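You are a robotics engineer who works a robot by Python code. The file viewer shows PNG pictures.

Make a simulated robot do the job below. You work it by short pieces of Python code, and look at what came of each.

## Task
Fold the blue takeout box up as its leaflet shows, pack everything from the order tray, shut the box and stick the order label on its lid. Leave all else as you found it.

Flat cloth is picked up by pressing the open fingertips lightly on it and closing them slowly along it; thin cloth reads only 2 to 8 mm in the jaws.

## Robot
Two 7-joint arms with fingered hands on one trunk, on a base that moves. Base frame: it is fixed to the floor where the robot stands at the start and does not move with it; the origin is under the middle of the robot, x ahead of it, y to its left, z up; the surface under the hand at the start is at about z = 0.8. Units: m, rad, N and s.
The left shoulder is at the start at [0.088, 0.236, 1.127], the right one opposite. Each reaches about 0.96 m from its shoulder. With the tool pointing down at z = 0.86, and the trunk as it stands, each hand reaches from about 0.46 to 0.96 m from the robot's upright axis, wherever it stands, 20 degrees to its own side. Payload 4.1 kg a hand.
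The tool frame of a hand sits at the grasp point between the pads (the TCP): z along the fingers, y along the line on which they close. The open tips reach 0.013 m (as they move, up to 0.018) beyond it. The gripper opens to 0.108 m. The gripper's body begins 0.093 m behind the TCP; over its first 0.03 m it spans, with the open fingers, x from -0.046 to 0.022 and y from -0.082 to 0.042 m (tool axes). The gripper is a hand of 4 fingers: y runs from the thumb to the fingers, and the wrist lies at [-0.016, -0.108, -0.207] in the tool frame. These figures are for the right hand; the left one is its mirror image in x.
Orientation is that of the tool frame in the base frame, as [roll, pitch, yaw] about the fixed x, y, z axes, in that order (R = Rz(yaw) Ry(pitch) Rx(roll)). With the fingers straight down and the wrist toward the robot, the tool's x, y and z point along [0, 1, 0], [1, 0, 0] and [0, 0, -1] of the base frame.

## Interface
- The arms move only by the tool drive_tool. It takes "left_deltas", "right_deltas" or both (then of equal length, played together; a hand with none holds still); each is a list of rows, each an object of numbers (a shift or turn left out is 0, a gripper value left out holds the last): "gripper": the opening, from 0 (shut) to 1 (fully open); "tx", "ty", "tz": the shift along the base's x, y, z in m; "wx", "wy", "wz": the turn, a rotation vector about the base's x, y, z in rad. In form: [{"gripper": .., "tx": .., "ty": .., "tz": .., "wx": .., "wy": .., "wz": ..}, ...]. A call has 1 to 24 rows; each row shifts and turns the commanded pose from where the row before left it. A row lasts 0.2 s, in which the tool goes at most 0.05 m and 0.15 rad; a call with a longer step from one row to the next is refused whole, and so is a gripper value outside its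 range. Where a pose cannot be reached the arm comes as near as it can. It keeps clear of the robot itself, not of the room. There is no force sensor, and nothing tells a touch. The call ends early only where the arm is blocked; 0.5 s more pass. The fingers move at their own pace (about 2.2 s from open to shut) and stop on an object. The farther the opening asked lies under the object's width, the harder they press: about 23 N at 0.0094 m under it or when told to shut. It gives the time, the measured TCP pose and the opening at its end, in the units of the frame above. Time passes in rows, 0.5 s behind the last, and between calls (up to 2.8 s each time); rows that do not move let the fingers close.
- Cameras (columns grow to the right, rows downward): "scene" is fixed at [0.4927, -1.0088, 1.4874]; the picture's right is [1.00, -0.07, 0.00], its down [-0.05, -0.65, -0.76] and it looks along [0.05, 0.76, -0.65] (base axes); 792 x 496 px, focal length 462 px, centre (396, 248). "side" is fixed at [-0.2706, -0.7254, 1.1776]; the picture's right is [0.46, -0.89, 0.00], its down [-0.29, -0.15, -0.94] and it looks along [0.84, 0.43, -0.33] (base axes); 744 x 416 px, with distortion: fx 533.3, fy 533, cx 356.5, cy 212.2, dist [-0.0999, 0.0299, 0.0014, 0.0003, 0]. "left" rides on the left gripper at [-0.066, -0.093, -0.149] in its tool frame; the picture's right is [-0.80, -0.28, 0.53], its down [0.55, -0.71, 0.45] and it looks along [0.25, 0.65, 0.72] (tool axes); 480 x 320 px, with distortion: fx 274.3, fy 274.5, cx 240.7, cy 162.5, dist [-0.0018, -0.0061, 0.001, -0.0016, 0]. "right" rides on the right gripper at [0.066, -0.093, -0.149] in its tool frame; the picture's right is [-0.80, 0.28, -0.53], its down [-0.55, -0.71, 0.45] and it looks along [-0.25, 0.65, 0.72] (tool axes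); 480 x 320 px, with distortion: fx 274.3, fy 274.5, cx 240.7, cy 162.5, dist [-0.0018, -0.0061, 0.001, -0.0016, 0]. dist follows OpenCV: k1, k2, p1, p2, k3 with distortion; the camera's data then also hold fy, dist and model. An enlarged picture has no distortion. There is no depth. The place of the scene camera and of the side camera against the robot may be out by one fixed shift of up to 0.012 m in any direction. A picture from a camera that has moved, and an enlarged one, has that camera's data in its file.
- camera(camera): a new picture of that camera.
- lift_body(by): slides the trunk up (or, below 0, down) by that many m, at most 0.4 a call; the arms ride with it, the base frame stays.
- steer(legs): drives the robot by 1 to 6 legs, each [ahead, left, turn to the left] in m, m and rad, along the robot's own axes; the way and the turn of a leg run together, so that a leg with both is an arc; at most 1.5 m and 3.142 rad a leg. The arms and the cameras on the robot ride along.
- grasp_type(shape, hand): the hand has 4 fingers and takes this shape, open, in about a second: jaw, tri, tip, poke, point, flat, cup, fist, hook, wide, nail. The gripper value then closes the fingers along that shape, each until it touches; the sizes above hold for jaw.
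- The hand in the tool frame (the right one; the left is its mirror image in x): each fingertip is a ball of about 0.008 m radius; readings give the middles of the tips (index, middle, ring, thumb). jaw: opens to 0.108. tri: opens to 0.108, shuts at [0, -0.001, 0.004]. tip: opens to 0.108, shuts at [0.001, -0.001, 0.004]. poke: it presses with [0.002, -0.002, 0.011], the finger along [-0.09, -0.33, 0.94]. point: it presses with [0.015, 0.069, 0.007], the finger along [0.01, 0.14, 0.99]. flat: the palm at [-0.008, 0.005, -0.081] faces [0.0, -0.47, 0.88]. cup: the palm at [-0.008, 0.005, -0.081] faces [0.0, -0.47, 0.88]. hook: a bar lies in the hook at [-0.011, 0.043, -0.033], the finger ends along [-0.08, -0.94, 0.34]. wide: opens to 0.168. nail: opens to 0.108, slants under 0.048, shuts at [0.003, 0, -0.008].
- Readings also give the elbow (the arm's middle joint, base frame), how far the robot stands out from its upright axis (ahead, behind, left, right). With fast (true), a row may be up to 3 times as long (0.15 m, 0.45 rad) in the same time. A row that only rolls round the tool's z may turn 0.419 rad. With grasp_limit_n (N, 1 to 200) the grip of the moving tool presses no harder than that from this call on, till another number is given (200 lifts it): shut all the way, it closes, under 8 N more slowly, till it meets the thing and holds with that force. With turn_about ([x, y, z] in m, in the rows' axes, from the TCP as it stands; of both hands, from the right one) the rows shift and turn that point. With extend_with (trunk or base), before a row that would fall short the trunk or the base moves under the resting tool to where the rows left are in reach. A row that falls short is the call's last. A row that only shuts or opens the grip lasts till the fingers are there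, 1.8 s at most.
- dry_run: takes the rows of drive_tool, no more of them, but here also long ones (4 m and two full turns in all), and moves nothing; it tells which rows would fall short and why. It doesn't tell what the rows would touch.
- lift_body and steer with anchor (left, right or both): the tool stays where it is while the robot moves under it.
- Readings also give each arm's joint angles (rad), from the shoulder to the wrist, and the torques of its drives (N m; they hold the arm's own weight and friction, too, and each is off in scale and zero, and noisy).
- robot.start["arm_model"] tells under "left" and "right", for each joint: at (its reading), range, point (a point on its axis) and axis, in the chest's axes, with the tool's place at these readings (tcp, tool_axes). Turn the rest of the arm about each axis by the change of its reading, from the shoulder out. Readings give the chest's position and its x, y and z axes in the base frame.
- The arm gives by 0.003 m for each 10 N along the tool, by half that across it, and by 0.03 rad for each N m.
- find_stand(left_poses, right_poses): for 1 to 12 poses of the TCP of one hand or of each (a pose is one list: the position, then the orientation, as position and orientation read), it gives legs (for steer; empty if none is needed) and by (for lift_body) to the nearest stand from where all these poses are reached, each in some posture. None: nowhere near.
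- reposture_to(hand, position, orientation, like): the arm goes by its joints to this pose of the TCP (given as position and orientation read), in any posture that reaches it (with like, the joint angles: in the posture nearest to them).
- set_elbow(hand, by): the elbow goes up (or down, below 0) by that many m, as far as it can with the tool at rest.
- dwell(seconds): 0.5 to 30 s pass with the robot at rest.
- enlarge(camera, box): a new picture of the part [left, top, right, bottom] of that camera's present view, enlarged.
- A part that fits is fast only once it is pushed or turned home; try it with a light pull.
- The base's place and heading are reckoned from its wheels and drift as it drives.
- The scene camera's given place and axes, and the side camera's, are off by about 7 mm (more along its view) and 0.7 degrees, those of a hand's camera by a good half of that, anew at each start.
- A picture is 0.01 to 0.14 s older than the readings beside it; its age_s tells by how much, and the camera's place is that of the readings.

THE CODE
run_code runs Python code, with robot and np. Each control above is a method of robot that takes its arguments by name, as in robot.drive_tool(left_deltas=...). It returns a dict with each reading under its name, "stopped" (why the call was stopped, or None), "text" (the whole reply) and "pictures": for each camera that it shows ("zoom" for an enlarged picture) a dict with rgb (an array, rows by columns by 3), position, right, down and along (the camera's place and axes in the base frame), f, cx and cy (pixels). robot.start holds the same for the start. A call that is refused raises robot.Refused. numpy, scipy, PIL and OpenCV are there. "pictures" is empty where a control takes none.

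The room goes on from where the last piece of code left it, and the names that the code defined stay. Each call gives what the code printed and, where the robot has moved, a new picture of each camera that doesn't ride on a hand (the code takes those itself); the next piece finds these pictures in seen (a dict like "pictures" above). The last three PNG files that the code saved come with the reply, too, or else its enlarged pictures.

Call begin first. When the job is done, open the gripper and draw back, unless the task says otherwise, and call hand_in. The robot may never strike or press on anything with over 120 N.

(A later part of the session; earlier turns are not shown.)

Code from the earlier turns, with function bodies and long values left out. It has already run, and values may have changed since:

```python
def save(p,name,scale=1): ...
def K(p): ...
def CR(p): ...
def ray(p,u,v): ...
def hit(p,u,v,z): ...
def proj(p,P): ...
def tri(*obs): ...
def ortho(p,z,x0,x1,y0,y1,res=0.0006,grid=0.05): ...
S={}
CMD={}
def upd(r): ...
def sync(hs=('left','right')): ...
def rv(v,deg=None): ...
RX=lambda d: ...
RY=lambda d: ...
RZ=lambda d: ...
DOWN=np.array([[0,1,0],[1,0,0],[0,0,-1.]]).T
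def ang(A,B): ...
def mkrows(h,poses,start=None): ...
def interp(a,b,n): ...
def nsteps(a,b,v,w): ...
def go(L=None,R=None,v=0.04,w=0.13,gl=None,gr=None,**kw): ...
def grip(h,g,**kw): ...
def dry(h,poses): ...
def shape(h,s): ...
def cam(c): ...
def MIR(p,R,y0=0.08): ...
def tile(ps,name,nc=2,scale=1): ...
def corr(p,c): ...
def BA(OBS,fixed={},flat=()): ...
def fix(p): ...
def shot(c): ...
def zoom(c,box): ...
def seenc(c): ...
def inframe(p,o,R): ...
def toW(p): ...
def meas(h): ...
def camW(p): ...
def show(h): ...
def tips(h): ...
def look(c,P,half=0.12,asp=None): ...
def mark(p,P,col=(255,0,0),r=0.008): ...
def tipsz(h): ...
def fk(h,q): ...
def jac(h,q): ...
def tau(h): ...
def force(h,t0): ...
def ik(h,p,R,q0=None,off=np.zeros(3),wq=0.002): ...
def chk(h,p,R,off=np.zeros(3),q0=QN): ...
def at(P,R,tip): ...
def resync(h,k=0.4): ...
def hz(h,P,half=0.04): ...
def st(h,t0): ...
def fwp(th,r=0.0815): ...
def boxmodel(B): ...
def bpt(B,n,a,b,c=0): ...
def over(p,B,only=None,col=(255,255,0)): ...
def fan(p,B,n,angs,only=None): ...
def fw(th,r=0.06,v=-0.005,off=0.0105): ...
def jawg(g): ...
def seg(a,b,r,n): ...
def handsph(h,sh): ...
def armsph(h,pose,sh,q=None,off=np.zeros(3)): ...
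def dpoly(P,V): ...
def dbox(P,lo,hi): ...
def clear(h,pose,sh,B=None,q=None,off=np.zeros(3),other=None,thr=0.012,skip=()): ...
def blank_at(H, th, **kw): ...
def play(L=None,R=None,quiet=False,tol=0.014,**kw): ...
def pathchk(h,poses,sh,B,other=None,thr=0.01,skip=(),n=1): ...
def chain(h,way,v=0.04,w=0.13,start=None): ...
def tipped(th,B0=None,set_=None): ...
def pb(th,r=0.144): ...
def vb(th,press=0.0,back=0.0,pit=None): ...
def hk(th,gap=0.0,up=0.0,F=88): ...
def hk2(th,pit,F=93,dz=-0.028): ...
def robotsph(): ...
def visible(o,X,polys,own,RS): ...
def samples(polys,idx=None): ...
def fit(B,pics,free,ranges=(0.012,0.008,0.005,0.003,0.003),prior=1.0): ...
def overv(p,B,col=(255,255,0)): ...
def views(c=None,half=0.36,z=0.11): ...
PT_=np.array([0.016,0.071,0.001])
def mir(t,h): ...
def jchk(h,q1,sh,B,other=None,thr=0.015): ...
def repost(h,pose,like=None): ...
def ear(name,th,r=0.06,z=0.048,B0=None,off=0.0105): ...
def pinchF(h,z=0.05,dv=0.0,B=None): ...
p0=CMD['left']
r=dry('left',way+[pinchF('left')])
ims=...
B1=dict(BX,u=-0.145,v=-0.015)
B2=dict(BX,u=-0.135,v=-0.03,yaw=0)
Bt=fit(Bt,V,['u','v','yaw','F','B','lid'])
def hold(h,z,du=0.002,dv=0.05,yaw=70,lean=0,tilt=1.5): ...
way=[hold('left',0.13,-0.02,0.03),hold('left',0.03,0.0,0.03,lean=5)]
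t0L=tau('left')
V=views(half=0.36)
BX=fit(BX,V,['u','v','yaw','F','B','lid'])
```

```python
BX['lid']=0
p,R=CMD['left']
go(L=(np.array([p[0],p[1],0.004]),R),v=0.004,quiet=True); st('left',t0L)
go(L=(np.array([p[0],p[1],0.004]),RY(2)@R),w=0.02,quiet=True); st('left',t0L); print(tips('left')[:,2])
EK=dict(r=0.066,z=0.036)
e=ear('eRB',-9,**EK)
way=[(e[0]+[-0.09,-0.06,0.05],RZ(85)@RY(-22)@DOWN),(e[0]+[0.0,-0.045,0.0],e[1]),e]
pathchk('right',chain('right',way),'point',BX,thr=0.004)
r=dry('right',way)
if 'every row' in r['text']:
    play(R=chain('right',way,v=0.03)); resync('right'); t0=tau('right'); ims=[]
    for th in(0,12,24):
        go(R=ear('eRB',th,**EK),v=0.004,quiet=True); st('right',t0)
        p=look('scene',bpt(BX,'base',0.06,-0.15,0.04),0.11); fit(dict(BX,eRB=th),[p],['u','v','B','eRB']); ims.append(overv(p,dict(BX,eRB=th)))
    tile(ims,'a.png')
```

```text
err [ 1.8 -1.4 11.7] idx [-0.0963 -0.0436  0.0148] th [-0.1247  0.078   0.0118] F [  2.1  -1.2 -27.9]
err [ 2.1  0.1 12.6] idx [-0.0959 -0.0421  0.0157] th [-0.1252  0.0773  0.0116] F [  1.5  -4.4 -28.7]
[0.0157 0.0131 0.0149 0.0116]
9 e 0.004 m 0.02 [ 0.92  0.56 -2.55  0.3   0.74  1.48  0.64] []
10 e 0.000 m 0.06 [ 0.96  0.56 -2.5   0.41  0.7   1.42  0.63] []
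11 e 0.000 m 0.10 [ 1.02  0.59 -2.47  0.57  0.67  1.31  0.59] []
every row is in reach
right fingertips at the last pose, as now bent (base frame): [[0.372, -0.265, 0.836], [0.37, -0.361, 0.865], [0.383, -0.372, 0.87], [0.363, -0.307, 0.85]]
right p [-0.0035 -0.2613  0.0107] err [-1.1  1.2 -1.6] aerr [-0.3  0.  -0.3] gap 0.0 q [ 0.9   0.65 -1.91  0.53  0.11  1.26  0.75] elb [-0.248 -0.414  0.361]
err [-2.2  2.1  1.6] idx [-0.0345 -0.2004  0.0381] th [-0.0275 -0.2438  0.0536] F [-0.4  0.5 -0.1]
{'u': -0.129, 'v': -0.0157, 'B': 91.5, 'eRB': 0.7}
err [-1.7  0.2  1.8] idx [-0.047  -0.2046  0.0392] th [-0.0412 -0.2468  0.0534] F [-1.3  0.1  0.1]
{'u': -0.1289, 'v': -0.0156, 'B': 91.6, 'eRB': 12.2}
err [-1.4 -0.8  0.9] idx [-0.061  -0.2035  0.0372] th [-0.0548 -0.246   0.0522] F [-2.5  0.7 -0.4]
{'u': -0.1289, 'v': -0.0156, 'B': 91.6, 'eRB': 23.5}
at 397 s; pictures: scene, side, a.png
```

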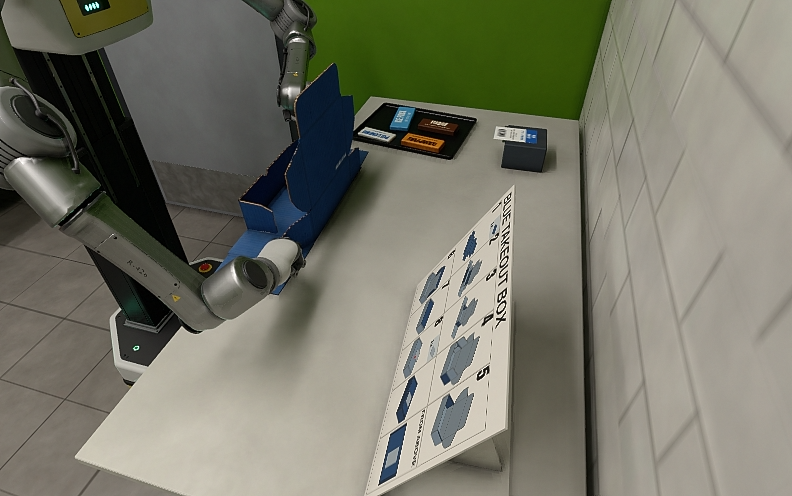

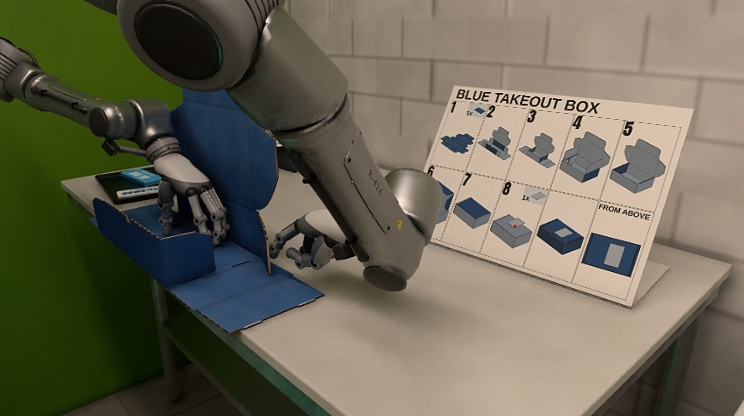

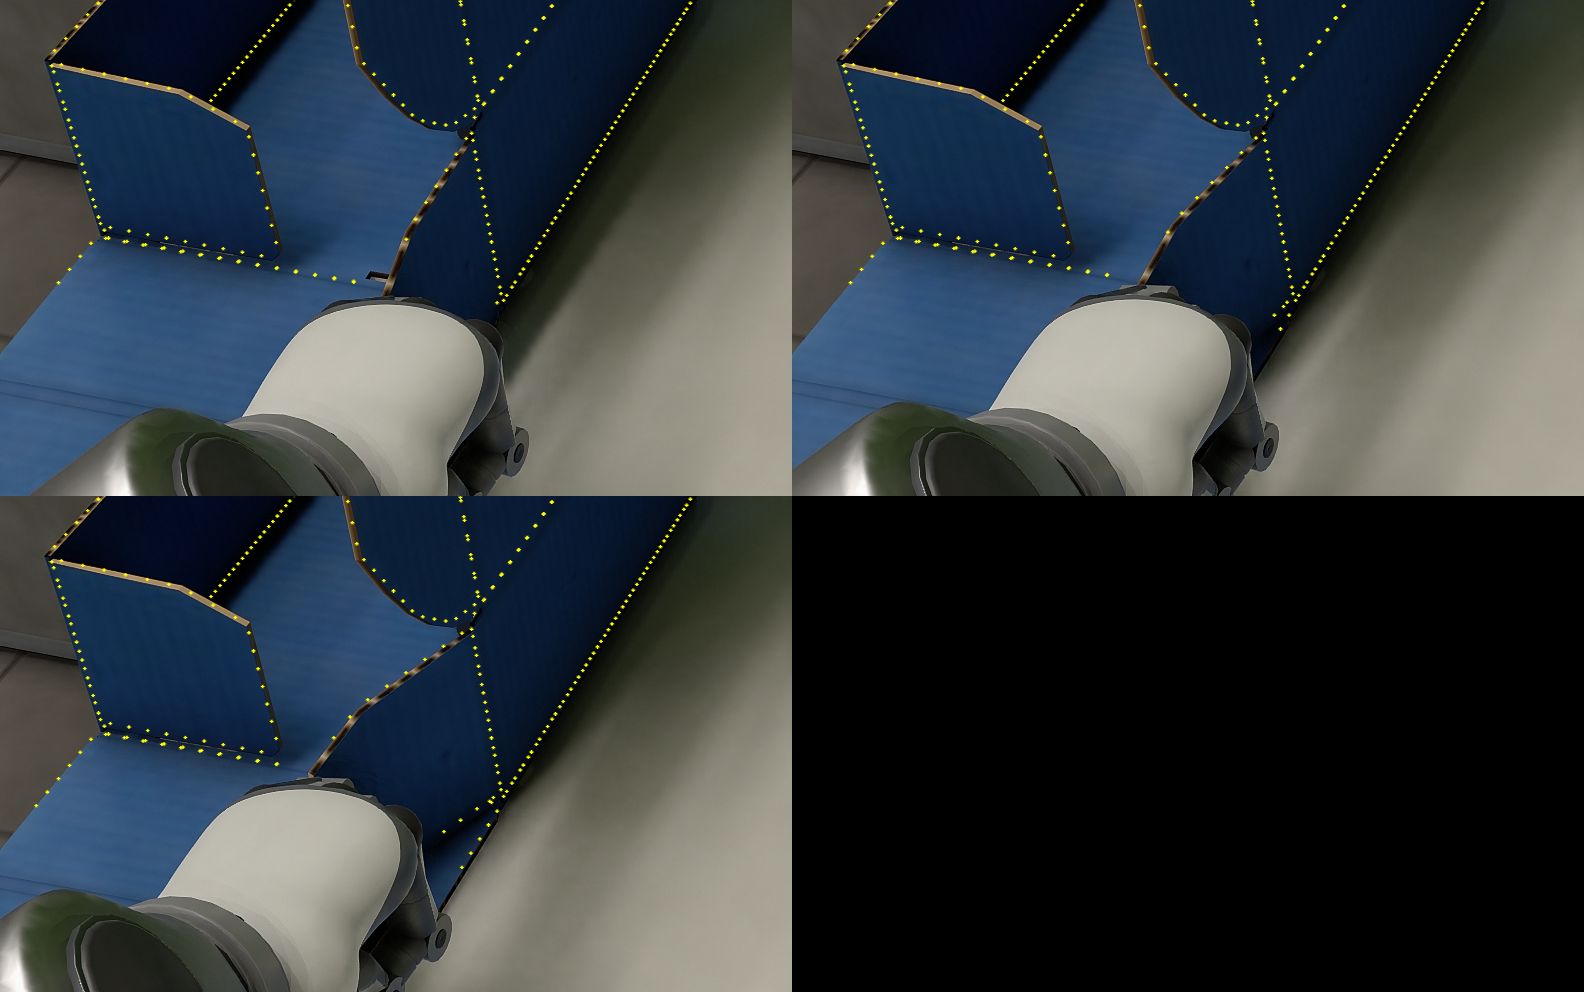

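```python
BX.update(u=-0.129,v=-0.0155)
def eark(n,t): return ear(n,t,r=np.interp(t,[30,90],[0.066,0.058]),z=np.interp(t,[30,90],[0.036,0.044]))
ims=[]; prev=24
for th in(55,90,130):
    play(R=[eark('eRB',t) for t in np.linspace(prev,th,8)[1:]],quiet=True); st('right',t0); prev=th
    p=look('scene',bpt(BX,'base',0.04,-0.12,0.04),0.14); Bt=fit(dict(BX,eRB=th),[p],['u','v','B','eRB','eRF'])
    if abs(Bt['v']-BX['v'])>0.004 or abs(Bt['u']-BX['u'])>0.004: ims.append(overv(p,Bt)); break
else:
    ims.append(overv(p,Bt))
    play(R=[eark('eRB',t) for t in np.arange(122,70,-8)],quiet=True)
    go(R=(CMD['right'][0]+[-0.05,-0.1,0.06],RZ(70)@RY(-20)@DOWN),quiet=True)
    V=views(half=0.25,z=0.05); BX=fit(dict(BX,eRB=88),V,['u','v','yaw','F','B','lid','eRF','eRB']); ims.append(overv(V[1],BX))
tile(ims,'a.png')
```

```text
err [0.3 0.8 0.5] idx [-0.0863 -0.1854  0.0405] th [-0.0819 -0.2276  0.0546] F [-2.6  2.5 -1. ]
{'u': -0.1288, 'v': -0.0172, 'B': 90.7, 'eRB': 54.5, 'eRF': 90.1}
err [-0.9 -0.7 -1.4] idx [-0.1018 -0.1526  0.0421] th [-0.1015 -0.1957  0.057 ] F [-3.5  2.5 -0.7]
{'u': -0.1289, 'v': -0.0167, 'B': 90.4, 'eRB': 86.3, 'eRF': 90.9}
err [-1.   0.7  1.8] idx [-0.0963 -0.1115  0.0458] th [-0.1022 -0.1543  0.0605] F [-4.   2.9 -0.3]
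{'u': -0.1288, 'v': -0.015, 'B': 91.0, 'eRB': 122.0, 'eRF': 90.8}
{'u': -0.1295, 'v': -0.0147, 'yaw': 1.2, 'F': 88.3, 'B': 90.8, 'lid': 1.5, 'eRF': 87.9, 'eRB': 83.4}
at 407 s; pictures: scene, side, a.png
```

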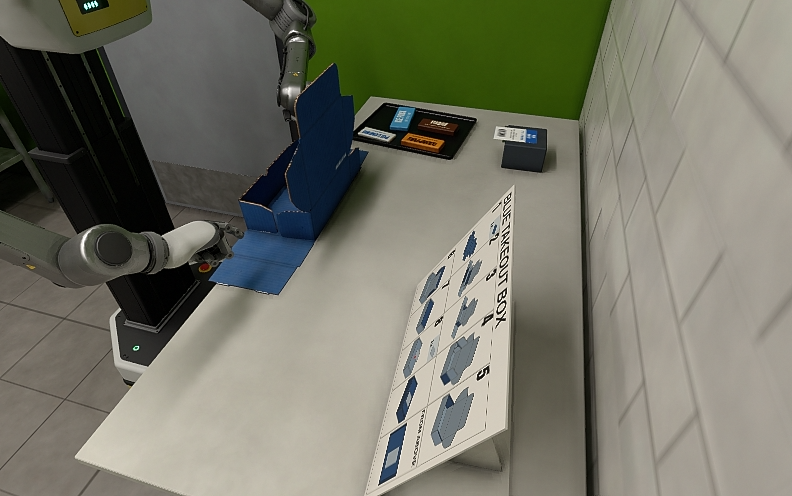

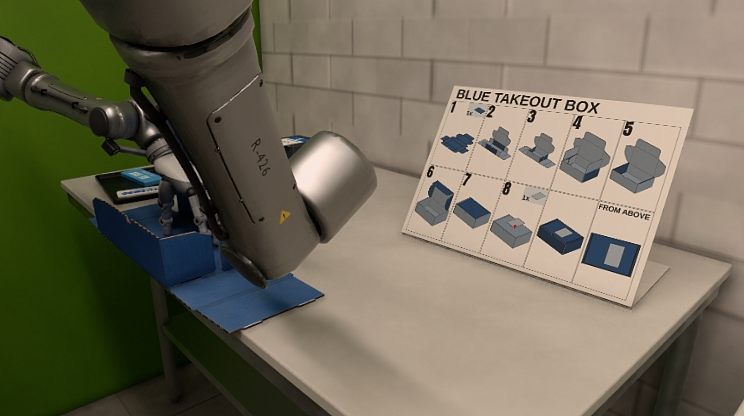

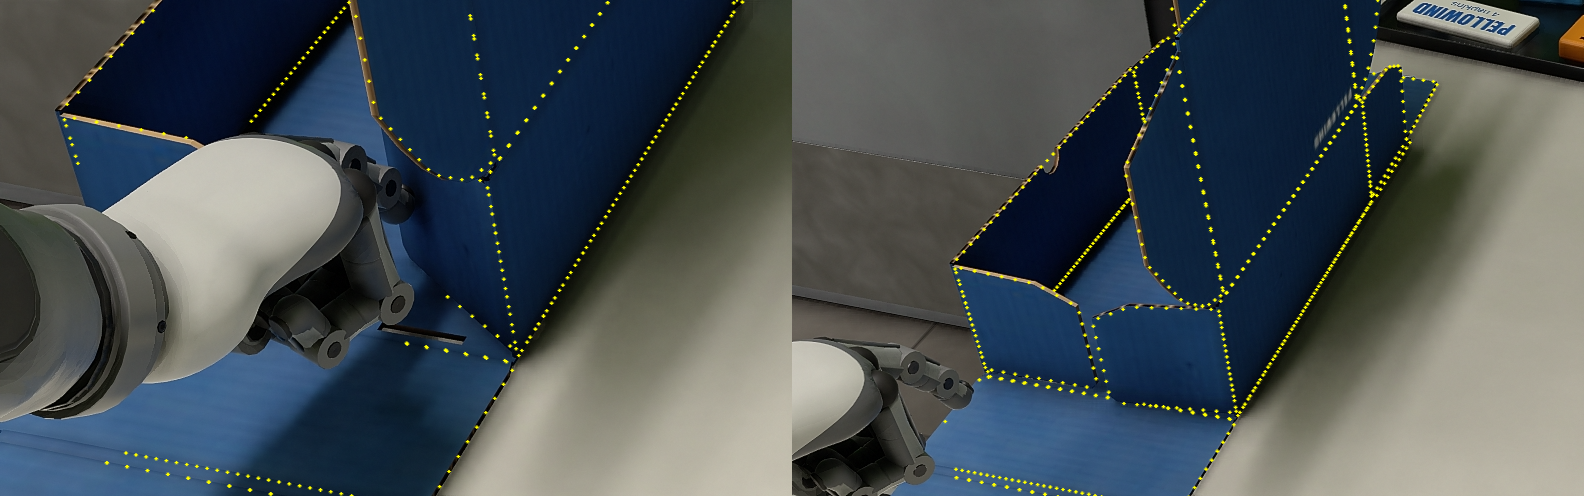

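```python
go(R=eark('eRB',70),v=0.03,quiet=True)
play(R=[eark('eRB',t) for t in np.linspace(78,139,11)],quiet=True)
p=look('scene',bpt(BX,'base',0.04,-0.12,0.04),0.14); Bt=fit(dict(BX,eRB=130),[p],['u','v','B','eRB','eRF'])
play(R=[eark('eRB',t) for t in np.arange(130,70,-8)],quiet=True)
go(R=(CMD['right'][0]+[-0.07,-0.1,0.06],RZ(70)@RY(-20)@DOWN),quiet=True)
p=look('scene',bpt(BX,'base',0.0,-0.12,0.04),0.14); BX=fit(dict(BX,eRB=88),[p],['F','B','eRF','eRB'])
tile([overv(p,BX),overv(shot('right'),BX)],'a.png')
```

```text
{'u': -0.129, 'v': -0.0154, 'B': 89.6, 'eRB': 130.7, 'eRF': 91.6}
{'F': 87.9, 'B': 90.4, 'eRF': 88.1, 'eRB': 90.8}
at 415 s; pictures: scene, side, a.png
```

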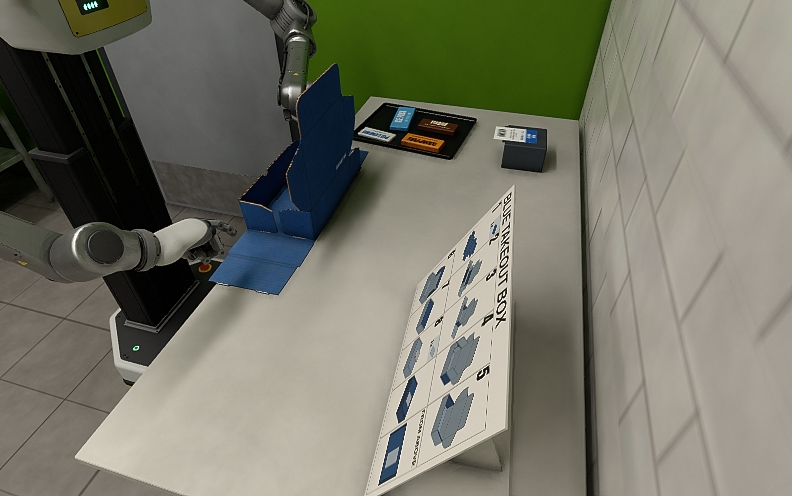

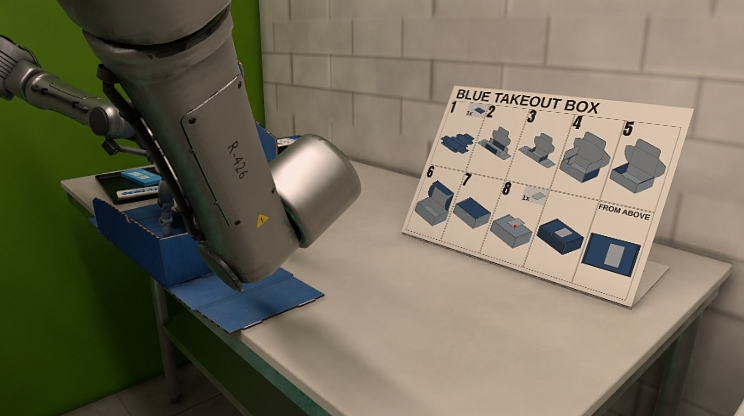

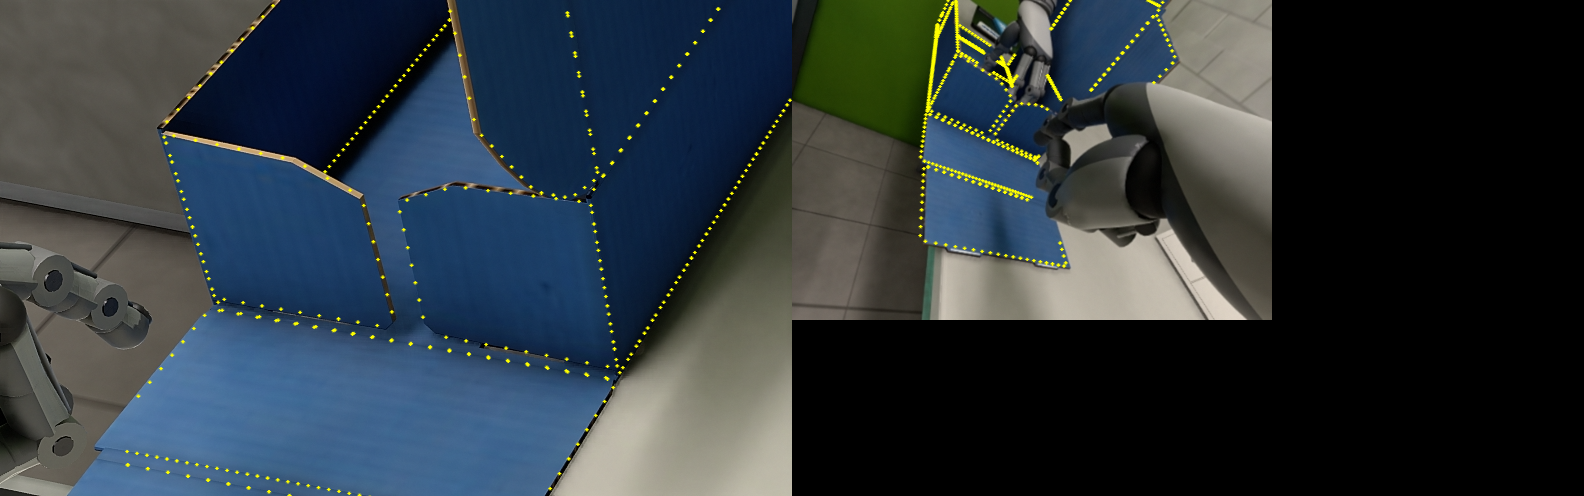

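```python
p,R=CMD['left']
play(L=chain('left',[(p+[-0.003,0,0.02],R)],v=0.005),quiet=True)
way=[(p+[-0.02,0,0.06],R),(p+[-0.04,0.02,0.125],RY(-7)@R),(np.array([-0.2,0.25,0.15]),RZ(-65)@RY(-10)@DOWN)]
pathchk('left',chain('left',way),'jaw',BX,thr=0.002)
play(L=chain('left',way,v=0.03))
shape('left','point')
e=ear('eLF',-10); psL=(e[0]+[-0.03,0.05,0.06],RZ(-55)@RY(-22)@DOWN)
qL=chk('left',*psL,q0=[-0.2,1.2,-0.8,1.9,0.0,0.3,0.6])
if jchk('left',qL,'point',BX): repost('left',psL,qL)
go(R=(np.array([-0.2,-0.3,0.14]),None),quiet=True); shape('right','jaw')
psR=(np.array([-0.17,-0.2,0.15]),RZ(68)@DOWN); qR=chk('right',*psR,q0=[0.6,0.9,-1.2,1.9,0.83,-0.78,0.07])
if jchk('right',qR,'jaw',BX): repost('right',psR,qR)
```

```text
9 e 0.000 m 0.21 [ 0.47  1.45 -1.19  2.31  1.1  -0.29 -0.16] []
left p [-0.1991  0.2494  0.1481] err [ 0.9 -0.6 -1.9] aerr [-0.  -0.   0.1] gap 0.1052 q [ 0.45  1.44 -1.16  2.31  1.08 -0.3  -0.15] elb [-0.461  0.597  0.503]
left point [[-0.0153, 0.067, 0.0009], [0.0113, -0.0074, -0.0577], [0.0271, -0.0117, -0.0618], [-0.0109, 0.0355, -0.0283]] 0.0
left e 0.0000 m 0.42 [-0.32  1.27 -0.79  2.1  -0.07  0.14  0.59] elb [-0.62  0.58  0.43] wr [-0.4   0.43  0.23]
left p [-0.307   0.2696  0.0816] err [-0.6 -1.  -1.4] aerr [-0.3  0.1  0.1] gap 0.0 q [-0.33  1.28 -0.78  2.11 -0.01  0.14  0.53] elb [-0.626  0.584  0.43 ]
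right jaw [[0.0091, 0.0605, 0.0027], [-0.0096, 0.058, 0.0034], [-0.0282, 0.0508, 0.0018], [-0.007, -0.0575, 0.0029]] 0.104
right e 0.0000 m 0.21 [ 0.57  1.2  -1.13  2.3   0.93 -0.72  0.08] elb [-0.39 -0.58  0.44] wr [-0.2  -0.31  0.36]
right p [-0.1714 -0.1998  0.15  ] err [-1.4  0.2  0. ] aerr [0.1 0.  0.2] gap 0.1032 q [ 0.56  1.2  -1.12  2.31  0.93 -0.73  0.08] elb [-0.388 -0.581  0.435]
at 428 s; pictures: scene, side
```

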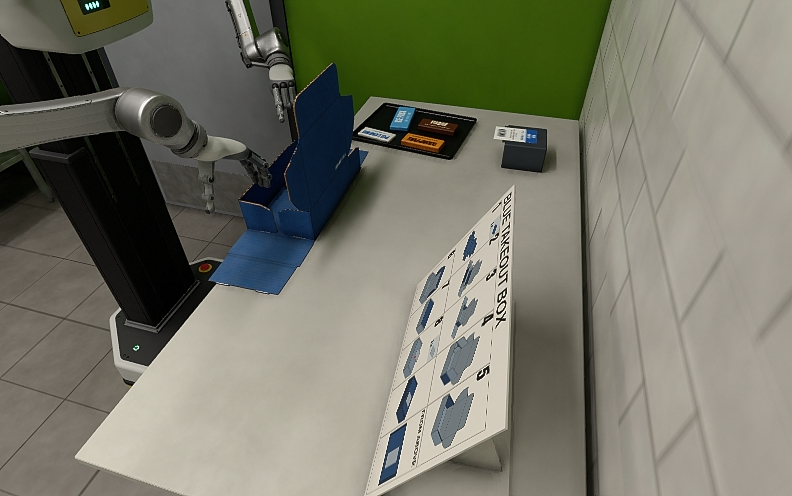

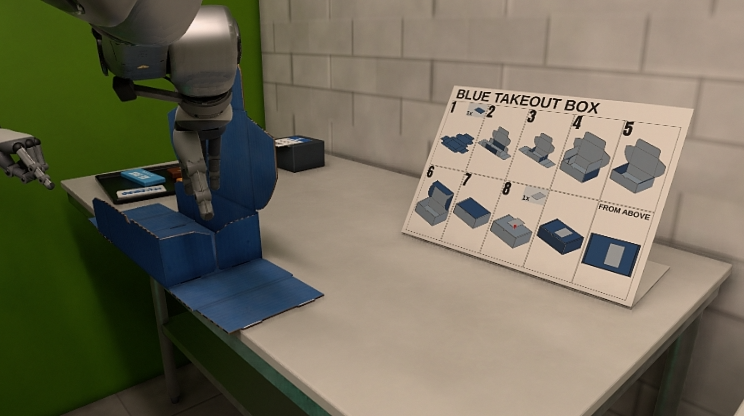

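```python
HR=lambda z:hold('right',z,0.012,0.032,72)
way=[hold('right',0.14,-0.005,0.032,72),HR(0.03)]
pathchk('right',chain('right',way),'jaw',BX,thr=0.004,skip=('base','table'))
play(R=chain('right',way,v=0.025)); resync('right')
go(R=HR(0.021),v=0.006,quiet=True); t0R=tau('right')
go(R=HR(0.005),v=0.004,quiet=True); st('right',t0R); print(tips('right')[:,2])
def pics(P,half=0.16): return [look('side',P,half),look('scene',P,half),shot('left'),shot('right')]
def eark(n,t): return ear(n,t,r=np.interp(t,[30,90],[0.064,0.058]),z=np.interp(t,[30,90],[0.038,0.044]))
OR=armsph('right',meas('right'),'jaw',S['right_joint angles'])
ths=list(range(-10,136,10))
pathchk('left',[eark('eLF',t) for t in ths],'point',[dict(BX,eLF=t) for t in ths],other=OR,thr=0.005,skip=('eLF',))
r=dry('left',[eark('eLF',t) for t in ths])
if 'every row' in r['text']:
    go(L=eark('eLF',-10),v=0.025,quiet=True); resync('left')
    play(L=[eark('eLF',t) for t in np.arange(-4,51,6)])
    V=pics(bpt(BX,'base',-0.04,0.12,0.04)); Bt=fit(dict(BX,eLF=50),V,['u','v','yaw','F','eLF'])
    tile([overv(p,Bt) for p in V],'a.png')
```

```text
6 e 0.000 m 0.68 [ 0.64  0.68 -1.26  1.83  0.81 -0.71  0.  ] []
right p [-0.1165 -0.0464  0.0303] err [0.3 0.  0.3] aerr [-0.1  0.1 -0.1] gap 0.1032 q [ 0.63  0.68 -1.25  1.85  0.8  -0.72  0.01] elb [-0.311 -0.444  0.315]
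err [0.6 2.4 8.6] idx [-0.1071  0.0165  0.013 ] th [-0.1278 -0.1061  0.0118] F [  2.3  -0.5 -21.5]
[0.013  0.0122 0.0155 0.0118]
14 e 0.000 m 0.82 [ 0.83  0.88 -1.75  1.35 -0.15  0.71  0.8 ] []
every row is in reach
left fingertips at the last pose, as now bent (base frame): [[0.345, 0.051, 0.841], [0.408, 0.118, 0.874], [0.424, 0.116, 0.88], [0.366, 0.084, 0.86]]
left p [-0.1933  0.2231  0.0167] err [ 0.   1.5 -0.6] aerr [-0.2 -0.   0.1] gap 0.1037 q [ 0.26  1.11 -1.24  1.76  0.    0.23  0.64] elb [-0.475  0.552  0.371]
{'u': -0.128, 'v': -0.0167, 'yaw': 1.3, 'F': 89.1, 'eLF': 48.6}
at 439 s; pictures: scene, side, a.png
```

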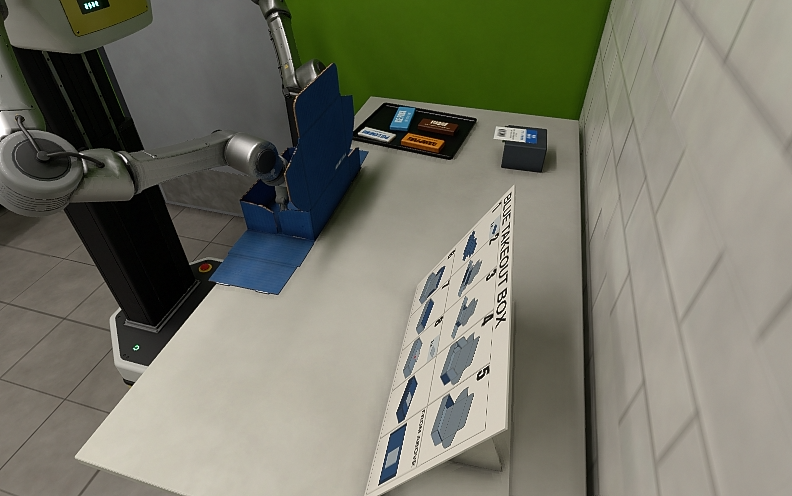

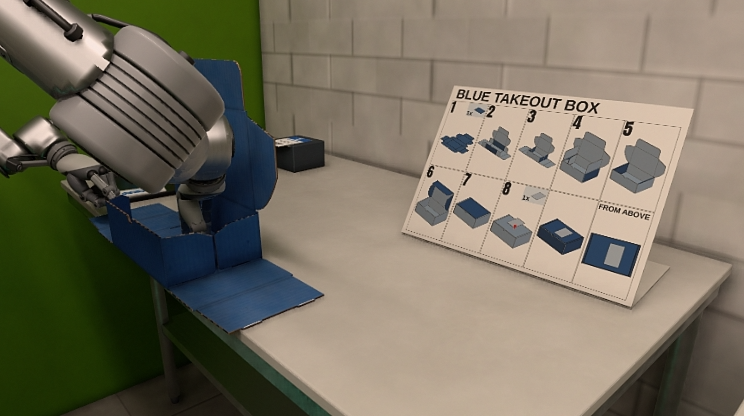

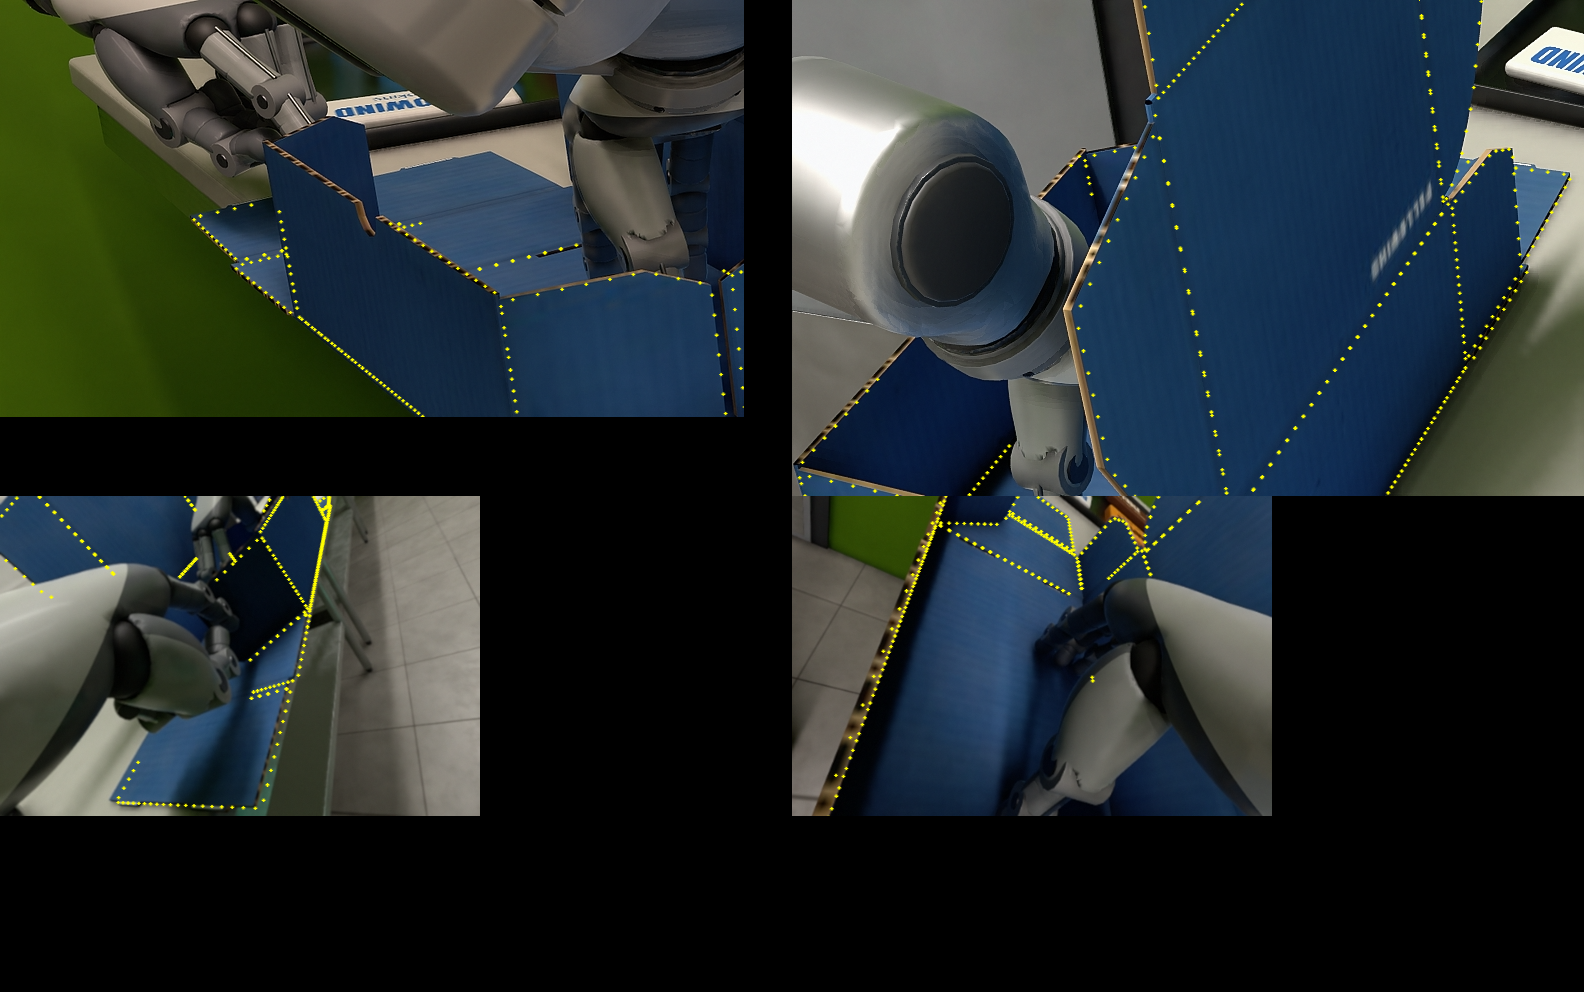

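```python
BX.update(u=-0.1285,v=-0.016)
play(L=[eark('eLF',t) for t in np.linspace(56,132,14)],quiet=True)
V=pics(bpt(BX,'base',-0.04,0.12,0.04)); Bt=fit(dict(BX,eLF=130),V,['u','v','F','eLF'])
play(L=[eark('eLF',t) for t in np.arange(123,60,-8)],quiet=True)
V=pics(bpt(BX,'base',-0.04,0.12,0.04)); BX=fit(dict(BX,eLF=90),V,['F','eLF']); ims=[overv(V[0],BX),overv(V[3],BX)]
e=ear('eLB',-9,r=0.066,z=0.038)
way=[(e[0]+[-0.09,0.05,0.02],RZ(-85)@RY(-22)@DOWN),(e[0]+[0.0,0.04,0.008],e[1]),e]
pathchk('left',chain('left',way),'point',BX,thr=0.004)
ths=list(range(0,140,10))
pathchk('left',[eark('eLB',t) for t in ths],'point',[dict(BX,eLB=t) for t in ths],other=OR,thr=0.004,skip=('eLB',))
r=dry('left',way+[eark('eLB',t) for t in ths])
tile(ims,'a.png')
```

```text
{'u': -0.1288, 'v': -0.017, 'F': 86.2, 'eLF': 129.0}
{'F': 85.7, 'eLF': 97.8}
7 e 0.000 m 0.47 [ 0.87  0.63 -1.8   0.51  0.02  1.26  0.79] []
13 e 0.000 m 1.04 [ 0.67  0.91 -1.53  1.45 -0.07  0.41  0.85] []
every row is in reach
left fingertips at the last pose, as now bent (base frame): [[0.405, 0.024, 0.844], [0.44, 0.114, 0.872], [0.456, 0.117, 0.878], [0.413, 0.066, 0.858]]
at 450 s; pictures: scene, side, a.png
```

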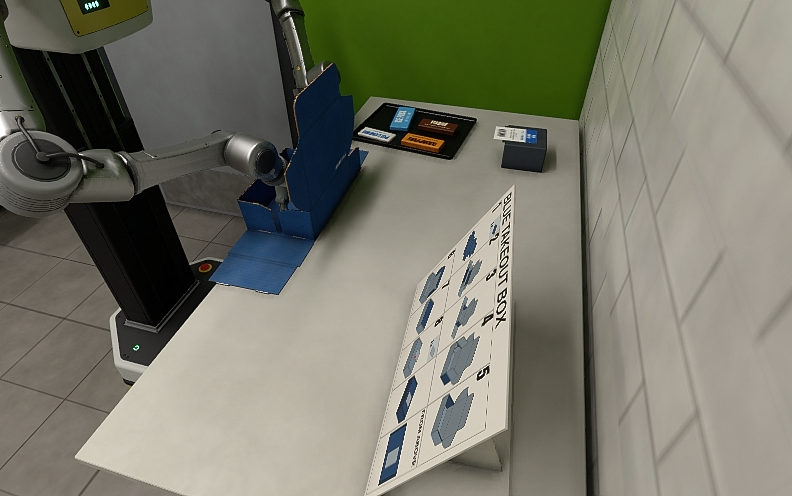

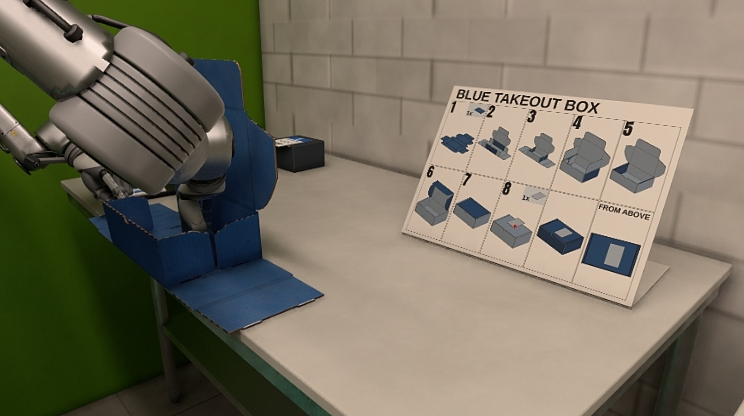

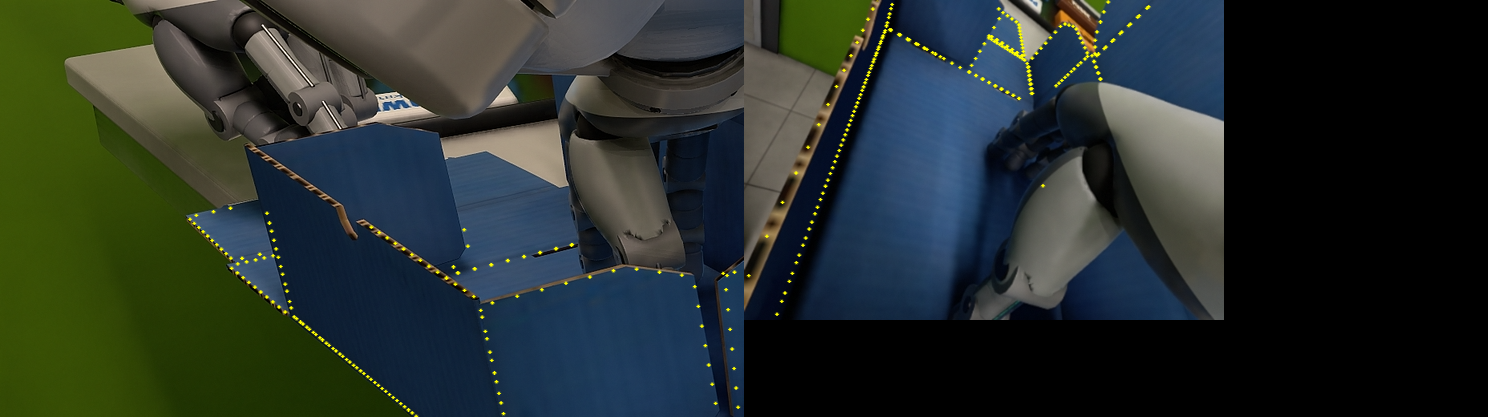

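```python
play(L=chain('left',way,v=0.025)); resync('left')
play(L=[eark('eLB',t) for t in np.linspace(-4,26,8)],quiet=True)
V=pics(bpt(BX,'base',0.06,0.14,0.04),0.2); Bt=fit(dict(BX,eLB=25),V,['u','v','yaw','B','eLB']); ims=[overv(V[1],Bt)]
if abs(Bt['yaw']-BX['yaw'])<1 and abs(Bt['u']-BX['u'])<0.003:
    play(L=[eark('eLB',t) for t in np.linspace(32,135,17)],quiet=True)
    V=pics(bpt(BX,'base',0.03,0.12,0.04)); Bt=fit(dict(BX,eLB=128),V,['u','v','B','eLB'])
    play(L=[eark('eLB',t) for t in np.arange(127,70,-8)],quiet=True)
    go(L=(CMD['left'][0]+[-0.03,0.08,0.07],RZ(-70)@RY(-15)@DOWN),quiet=True)
    V=pics(bpt(BX,'base',0.0,0.12,0.04)); BX=fit(dict(BX,eLB=90),V,['u','v','yaw','F','B','eLF','eLB'])
    ims+=[overv(V[0],BX),overv(V[2],BX),overv(V[3],BX)]
tile(ims,'a.png')
```

```text
left p [-0.01    0.2368  0.0156] err [-0.1 -1.5  1.6] aerr [-0.1  0.1  0.1] gap 0.0001 q [ 0.86  0.67 -1.73  0.59 -0.05  1.22  0.81] elb [-0.271  0.407  0.36 ]
{'u': -0.1283, 'v': -0.0153, 'yaw': 1.2, 'B': 91.5, 'eLB': 20.8}
{'u': -0.1284, 'v': -0.0159, 'B': 91.6, 'eLB': 134.4}
{'u': -0.1279, 'v': -0.0156, 'yaw': 1.3, 'F': 85.2, 'B': 91.5, 'eLF': 97.7, 'eLB': 96.0}
at 469 s; pictures: scene, side, a.png
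```

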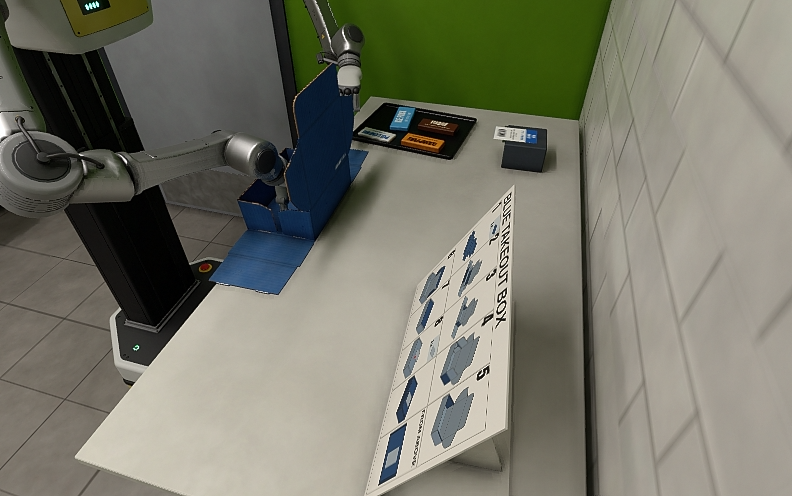

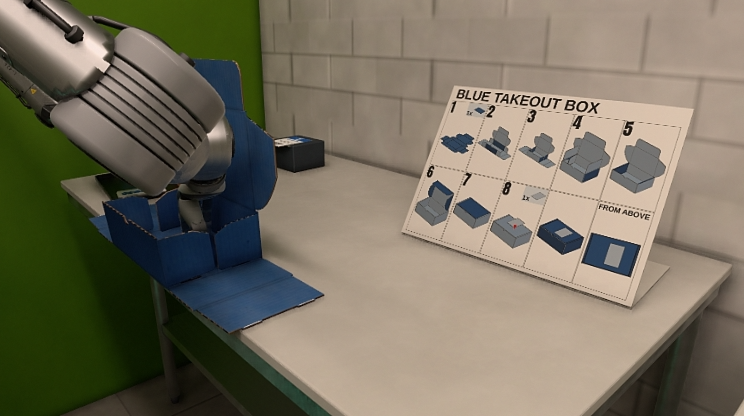

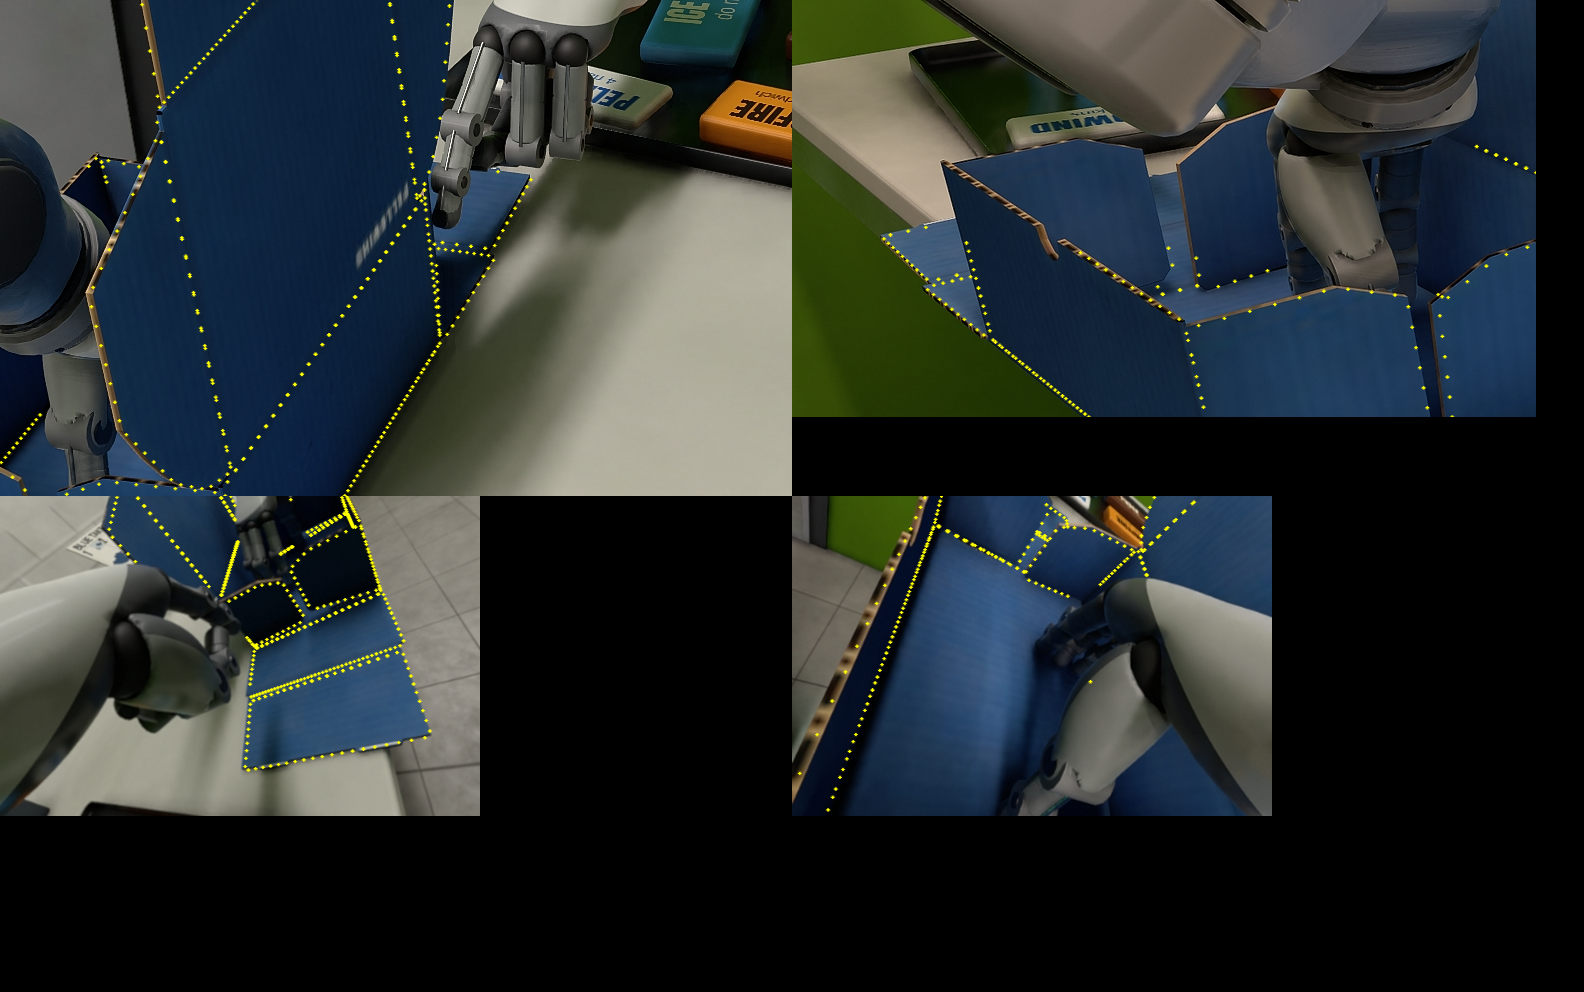

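```python
OR=armsph('right',meas('right'),'jaw',S['right_joint angles'])
shape('left','poke')
PK=np.array([-0.002,0.003,0.004]); Rk=RZ(-72)@RY(-5)@DOWN
def bp(a,b,z,B=None):
    p=bpt(B or BX,'base',a,b); return np.array([p[0],p[1],z])
way=[at(bp(-0.03,0.098,0.11),Rk,PK),at(bp(-0.03,0.098,0.066),Rk,PK),at(bp(-0.03,0.1145,0.066),Rk,PK),at(bp(-0.03,0.10,0.066),Rk,PK),at(bp(0.018,0.098,0.064),Rk,PK),at(bp(0.018,0.1145,0.064),Rk,PK),at(bp(0.018,0.10,0.066),Rk,PK),at(bp(0.0,0.11,0.12),Rk,PK)]
pathchk('left',chain('left',way,v=0.02),'poke',BX,other=OR,thr=0.003)
r=dry('left',way)
```

```text
left poke [[-0.002, 0.004, 0.0046], [0.0093, -0.0026, -0.0478], [0.0275, -0.0082, -0.0519], [-0.0071, -0.0008, -0.043]] 0.0
14 e 0.000 m 0.59 [ 1.07  0.96 -1.98  1.89 -0.17 -0.15  1.25] ['f0-eLF -10']
16 e 0.000 m 0.58 [ 1.1   0.91 -1.98  1.85 -0.14 -0.14  1.26] ['f0-eLF 2']
19 e 0.000 m 0.59 [ 1.12  0.92 -1.97  1.75 -0.11 -0.03  1.25] ['f0-eLB -10']
23 e 0.000 m 0.52 [ 1.25  0.99 -2.05  1.93 -0.1  -0.1   1.3 ] []
every row is in reach
left fingertips at the last pose, as now bent (base frame): [[0.379, 0.051, 0.919], [0.392, 0.06, 0.972], [0.409, 0.062, 0.98], [0.376, 0.06, 0.965]]
at 474 s; pictures: scene, side
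```

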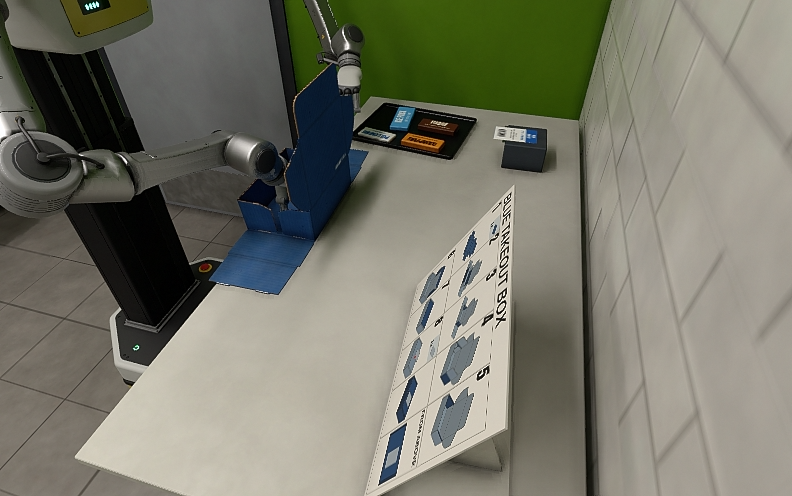

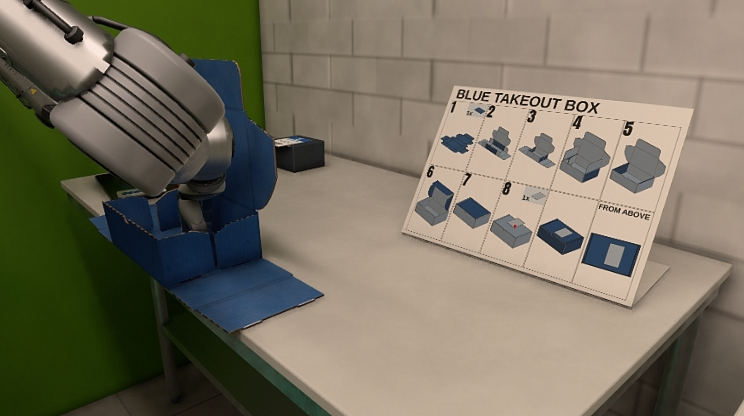

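```python
play(L=chain('left',way[:1]),quiet=True); resync('left')
play(L=chain('left',way[1:],v=0.008))
go(L=at(bp(-0.06,0.15,0.2),RZ(-45)@RY(-15)@DOWN,PK),quiet=True)
shape('left','point'); PL=mir(PT_,'left'); Rq=RZ(-42)@RY(-25)@DOWN
way=[at(bp(0.05,0.075,0.2),Rq,PL),at(bp(0.098,0.075,0.2),Rq,PL),at(bp(0.05,0.075,0.2),Rq,PL),at(bp(-0.02,0.2,0.16),RZ(-55)@RY(-20)@DOWN,PL)]
pathchk('left',chain('left',way[:1],v=0.02),'point',BX,other=OR,thr=0.003)
play(L=chain('left',way[:1]),quiet=True); play(L=chain('left',way[1:3],v=0.006),quiet=True); play(L=chain('left',way[3:]))
V=views(half=0.33,z=0.15)+[shot('left'),shot('right')]; BX=fit(dict(BX,B=87,lid=0,eLF=92,eLB=92),V,['u','v','yaw','F','B','lid','eLF','eLB','dL','dR'])
tile([overv(p,BX) for p in V],'a.png')
```

```text
left p [-0.1302  0.0981  0.1237] err [-0.5 -0.1 -0. ] aerr [-0.1 -0.5  0. ] gap 0.0 q [ 1.24  1.   -2.04  1.96 -0.09 -0.13  1.27] elb [-0.251  0.475  0.526]
left point [[-0.0156, 0.0719, -0.0022], [0.0108, -0.0078, -0.0587], [0.0265, -0.012, -0.0619], [-0.0112, 0.0383, -0.0317]] 0.0
4 e 0.000 m 0.44 [ 0.68  1.12 -1.49  2.07 -0.59 -0.47  1.69] []
left p [-0.1788  0.2461  0.1384] err [-0.8 -1.8  1.7] aerr [ 0.1 -0.  -0.2] gap 0.0 q [ 0.16  1.28 -0.92  1.92 -0.78  0.21  1.61] elb [-0.503  0.586  0.433]
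{'u': -0.128, 'v': -0.0153, 'yaw': 1.2, 'F': 85.1, 'B': 92.1, 'lid': -4.0, 'eLF': 90.3, 'eLB': 88.4, 'dL': -151.7, 'dR': 4.2}
at 496 s; pictures: scene, side, a.png
```

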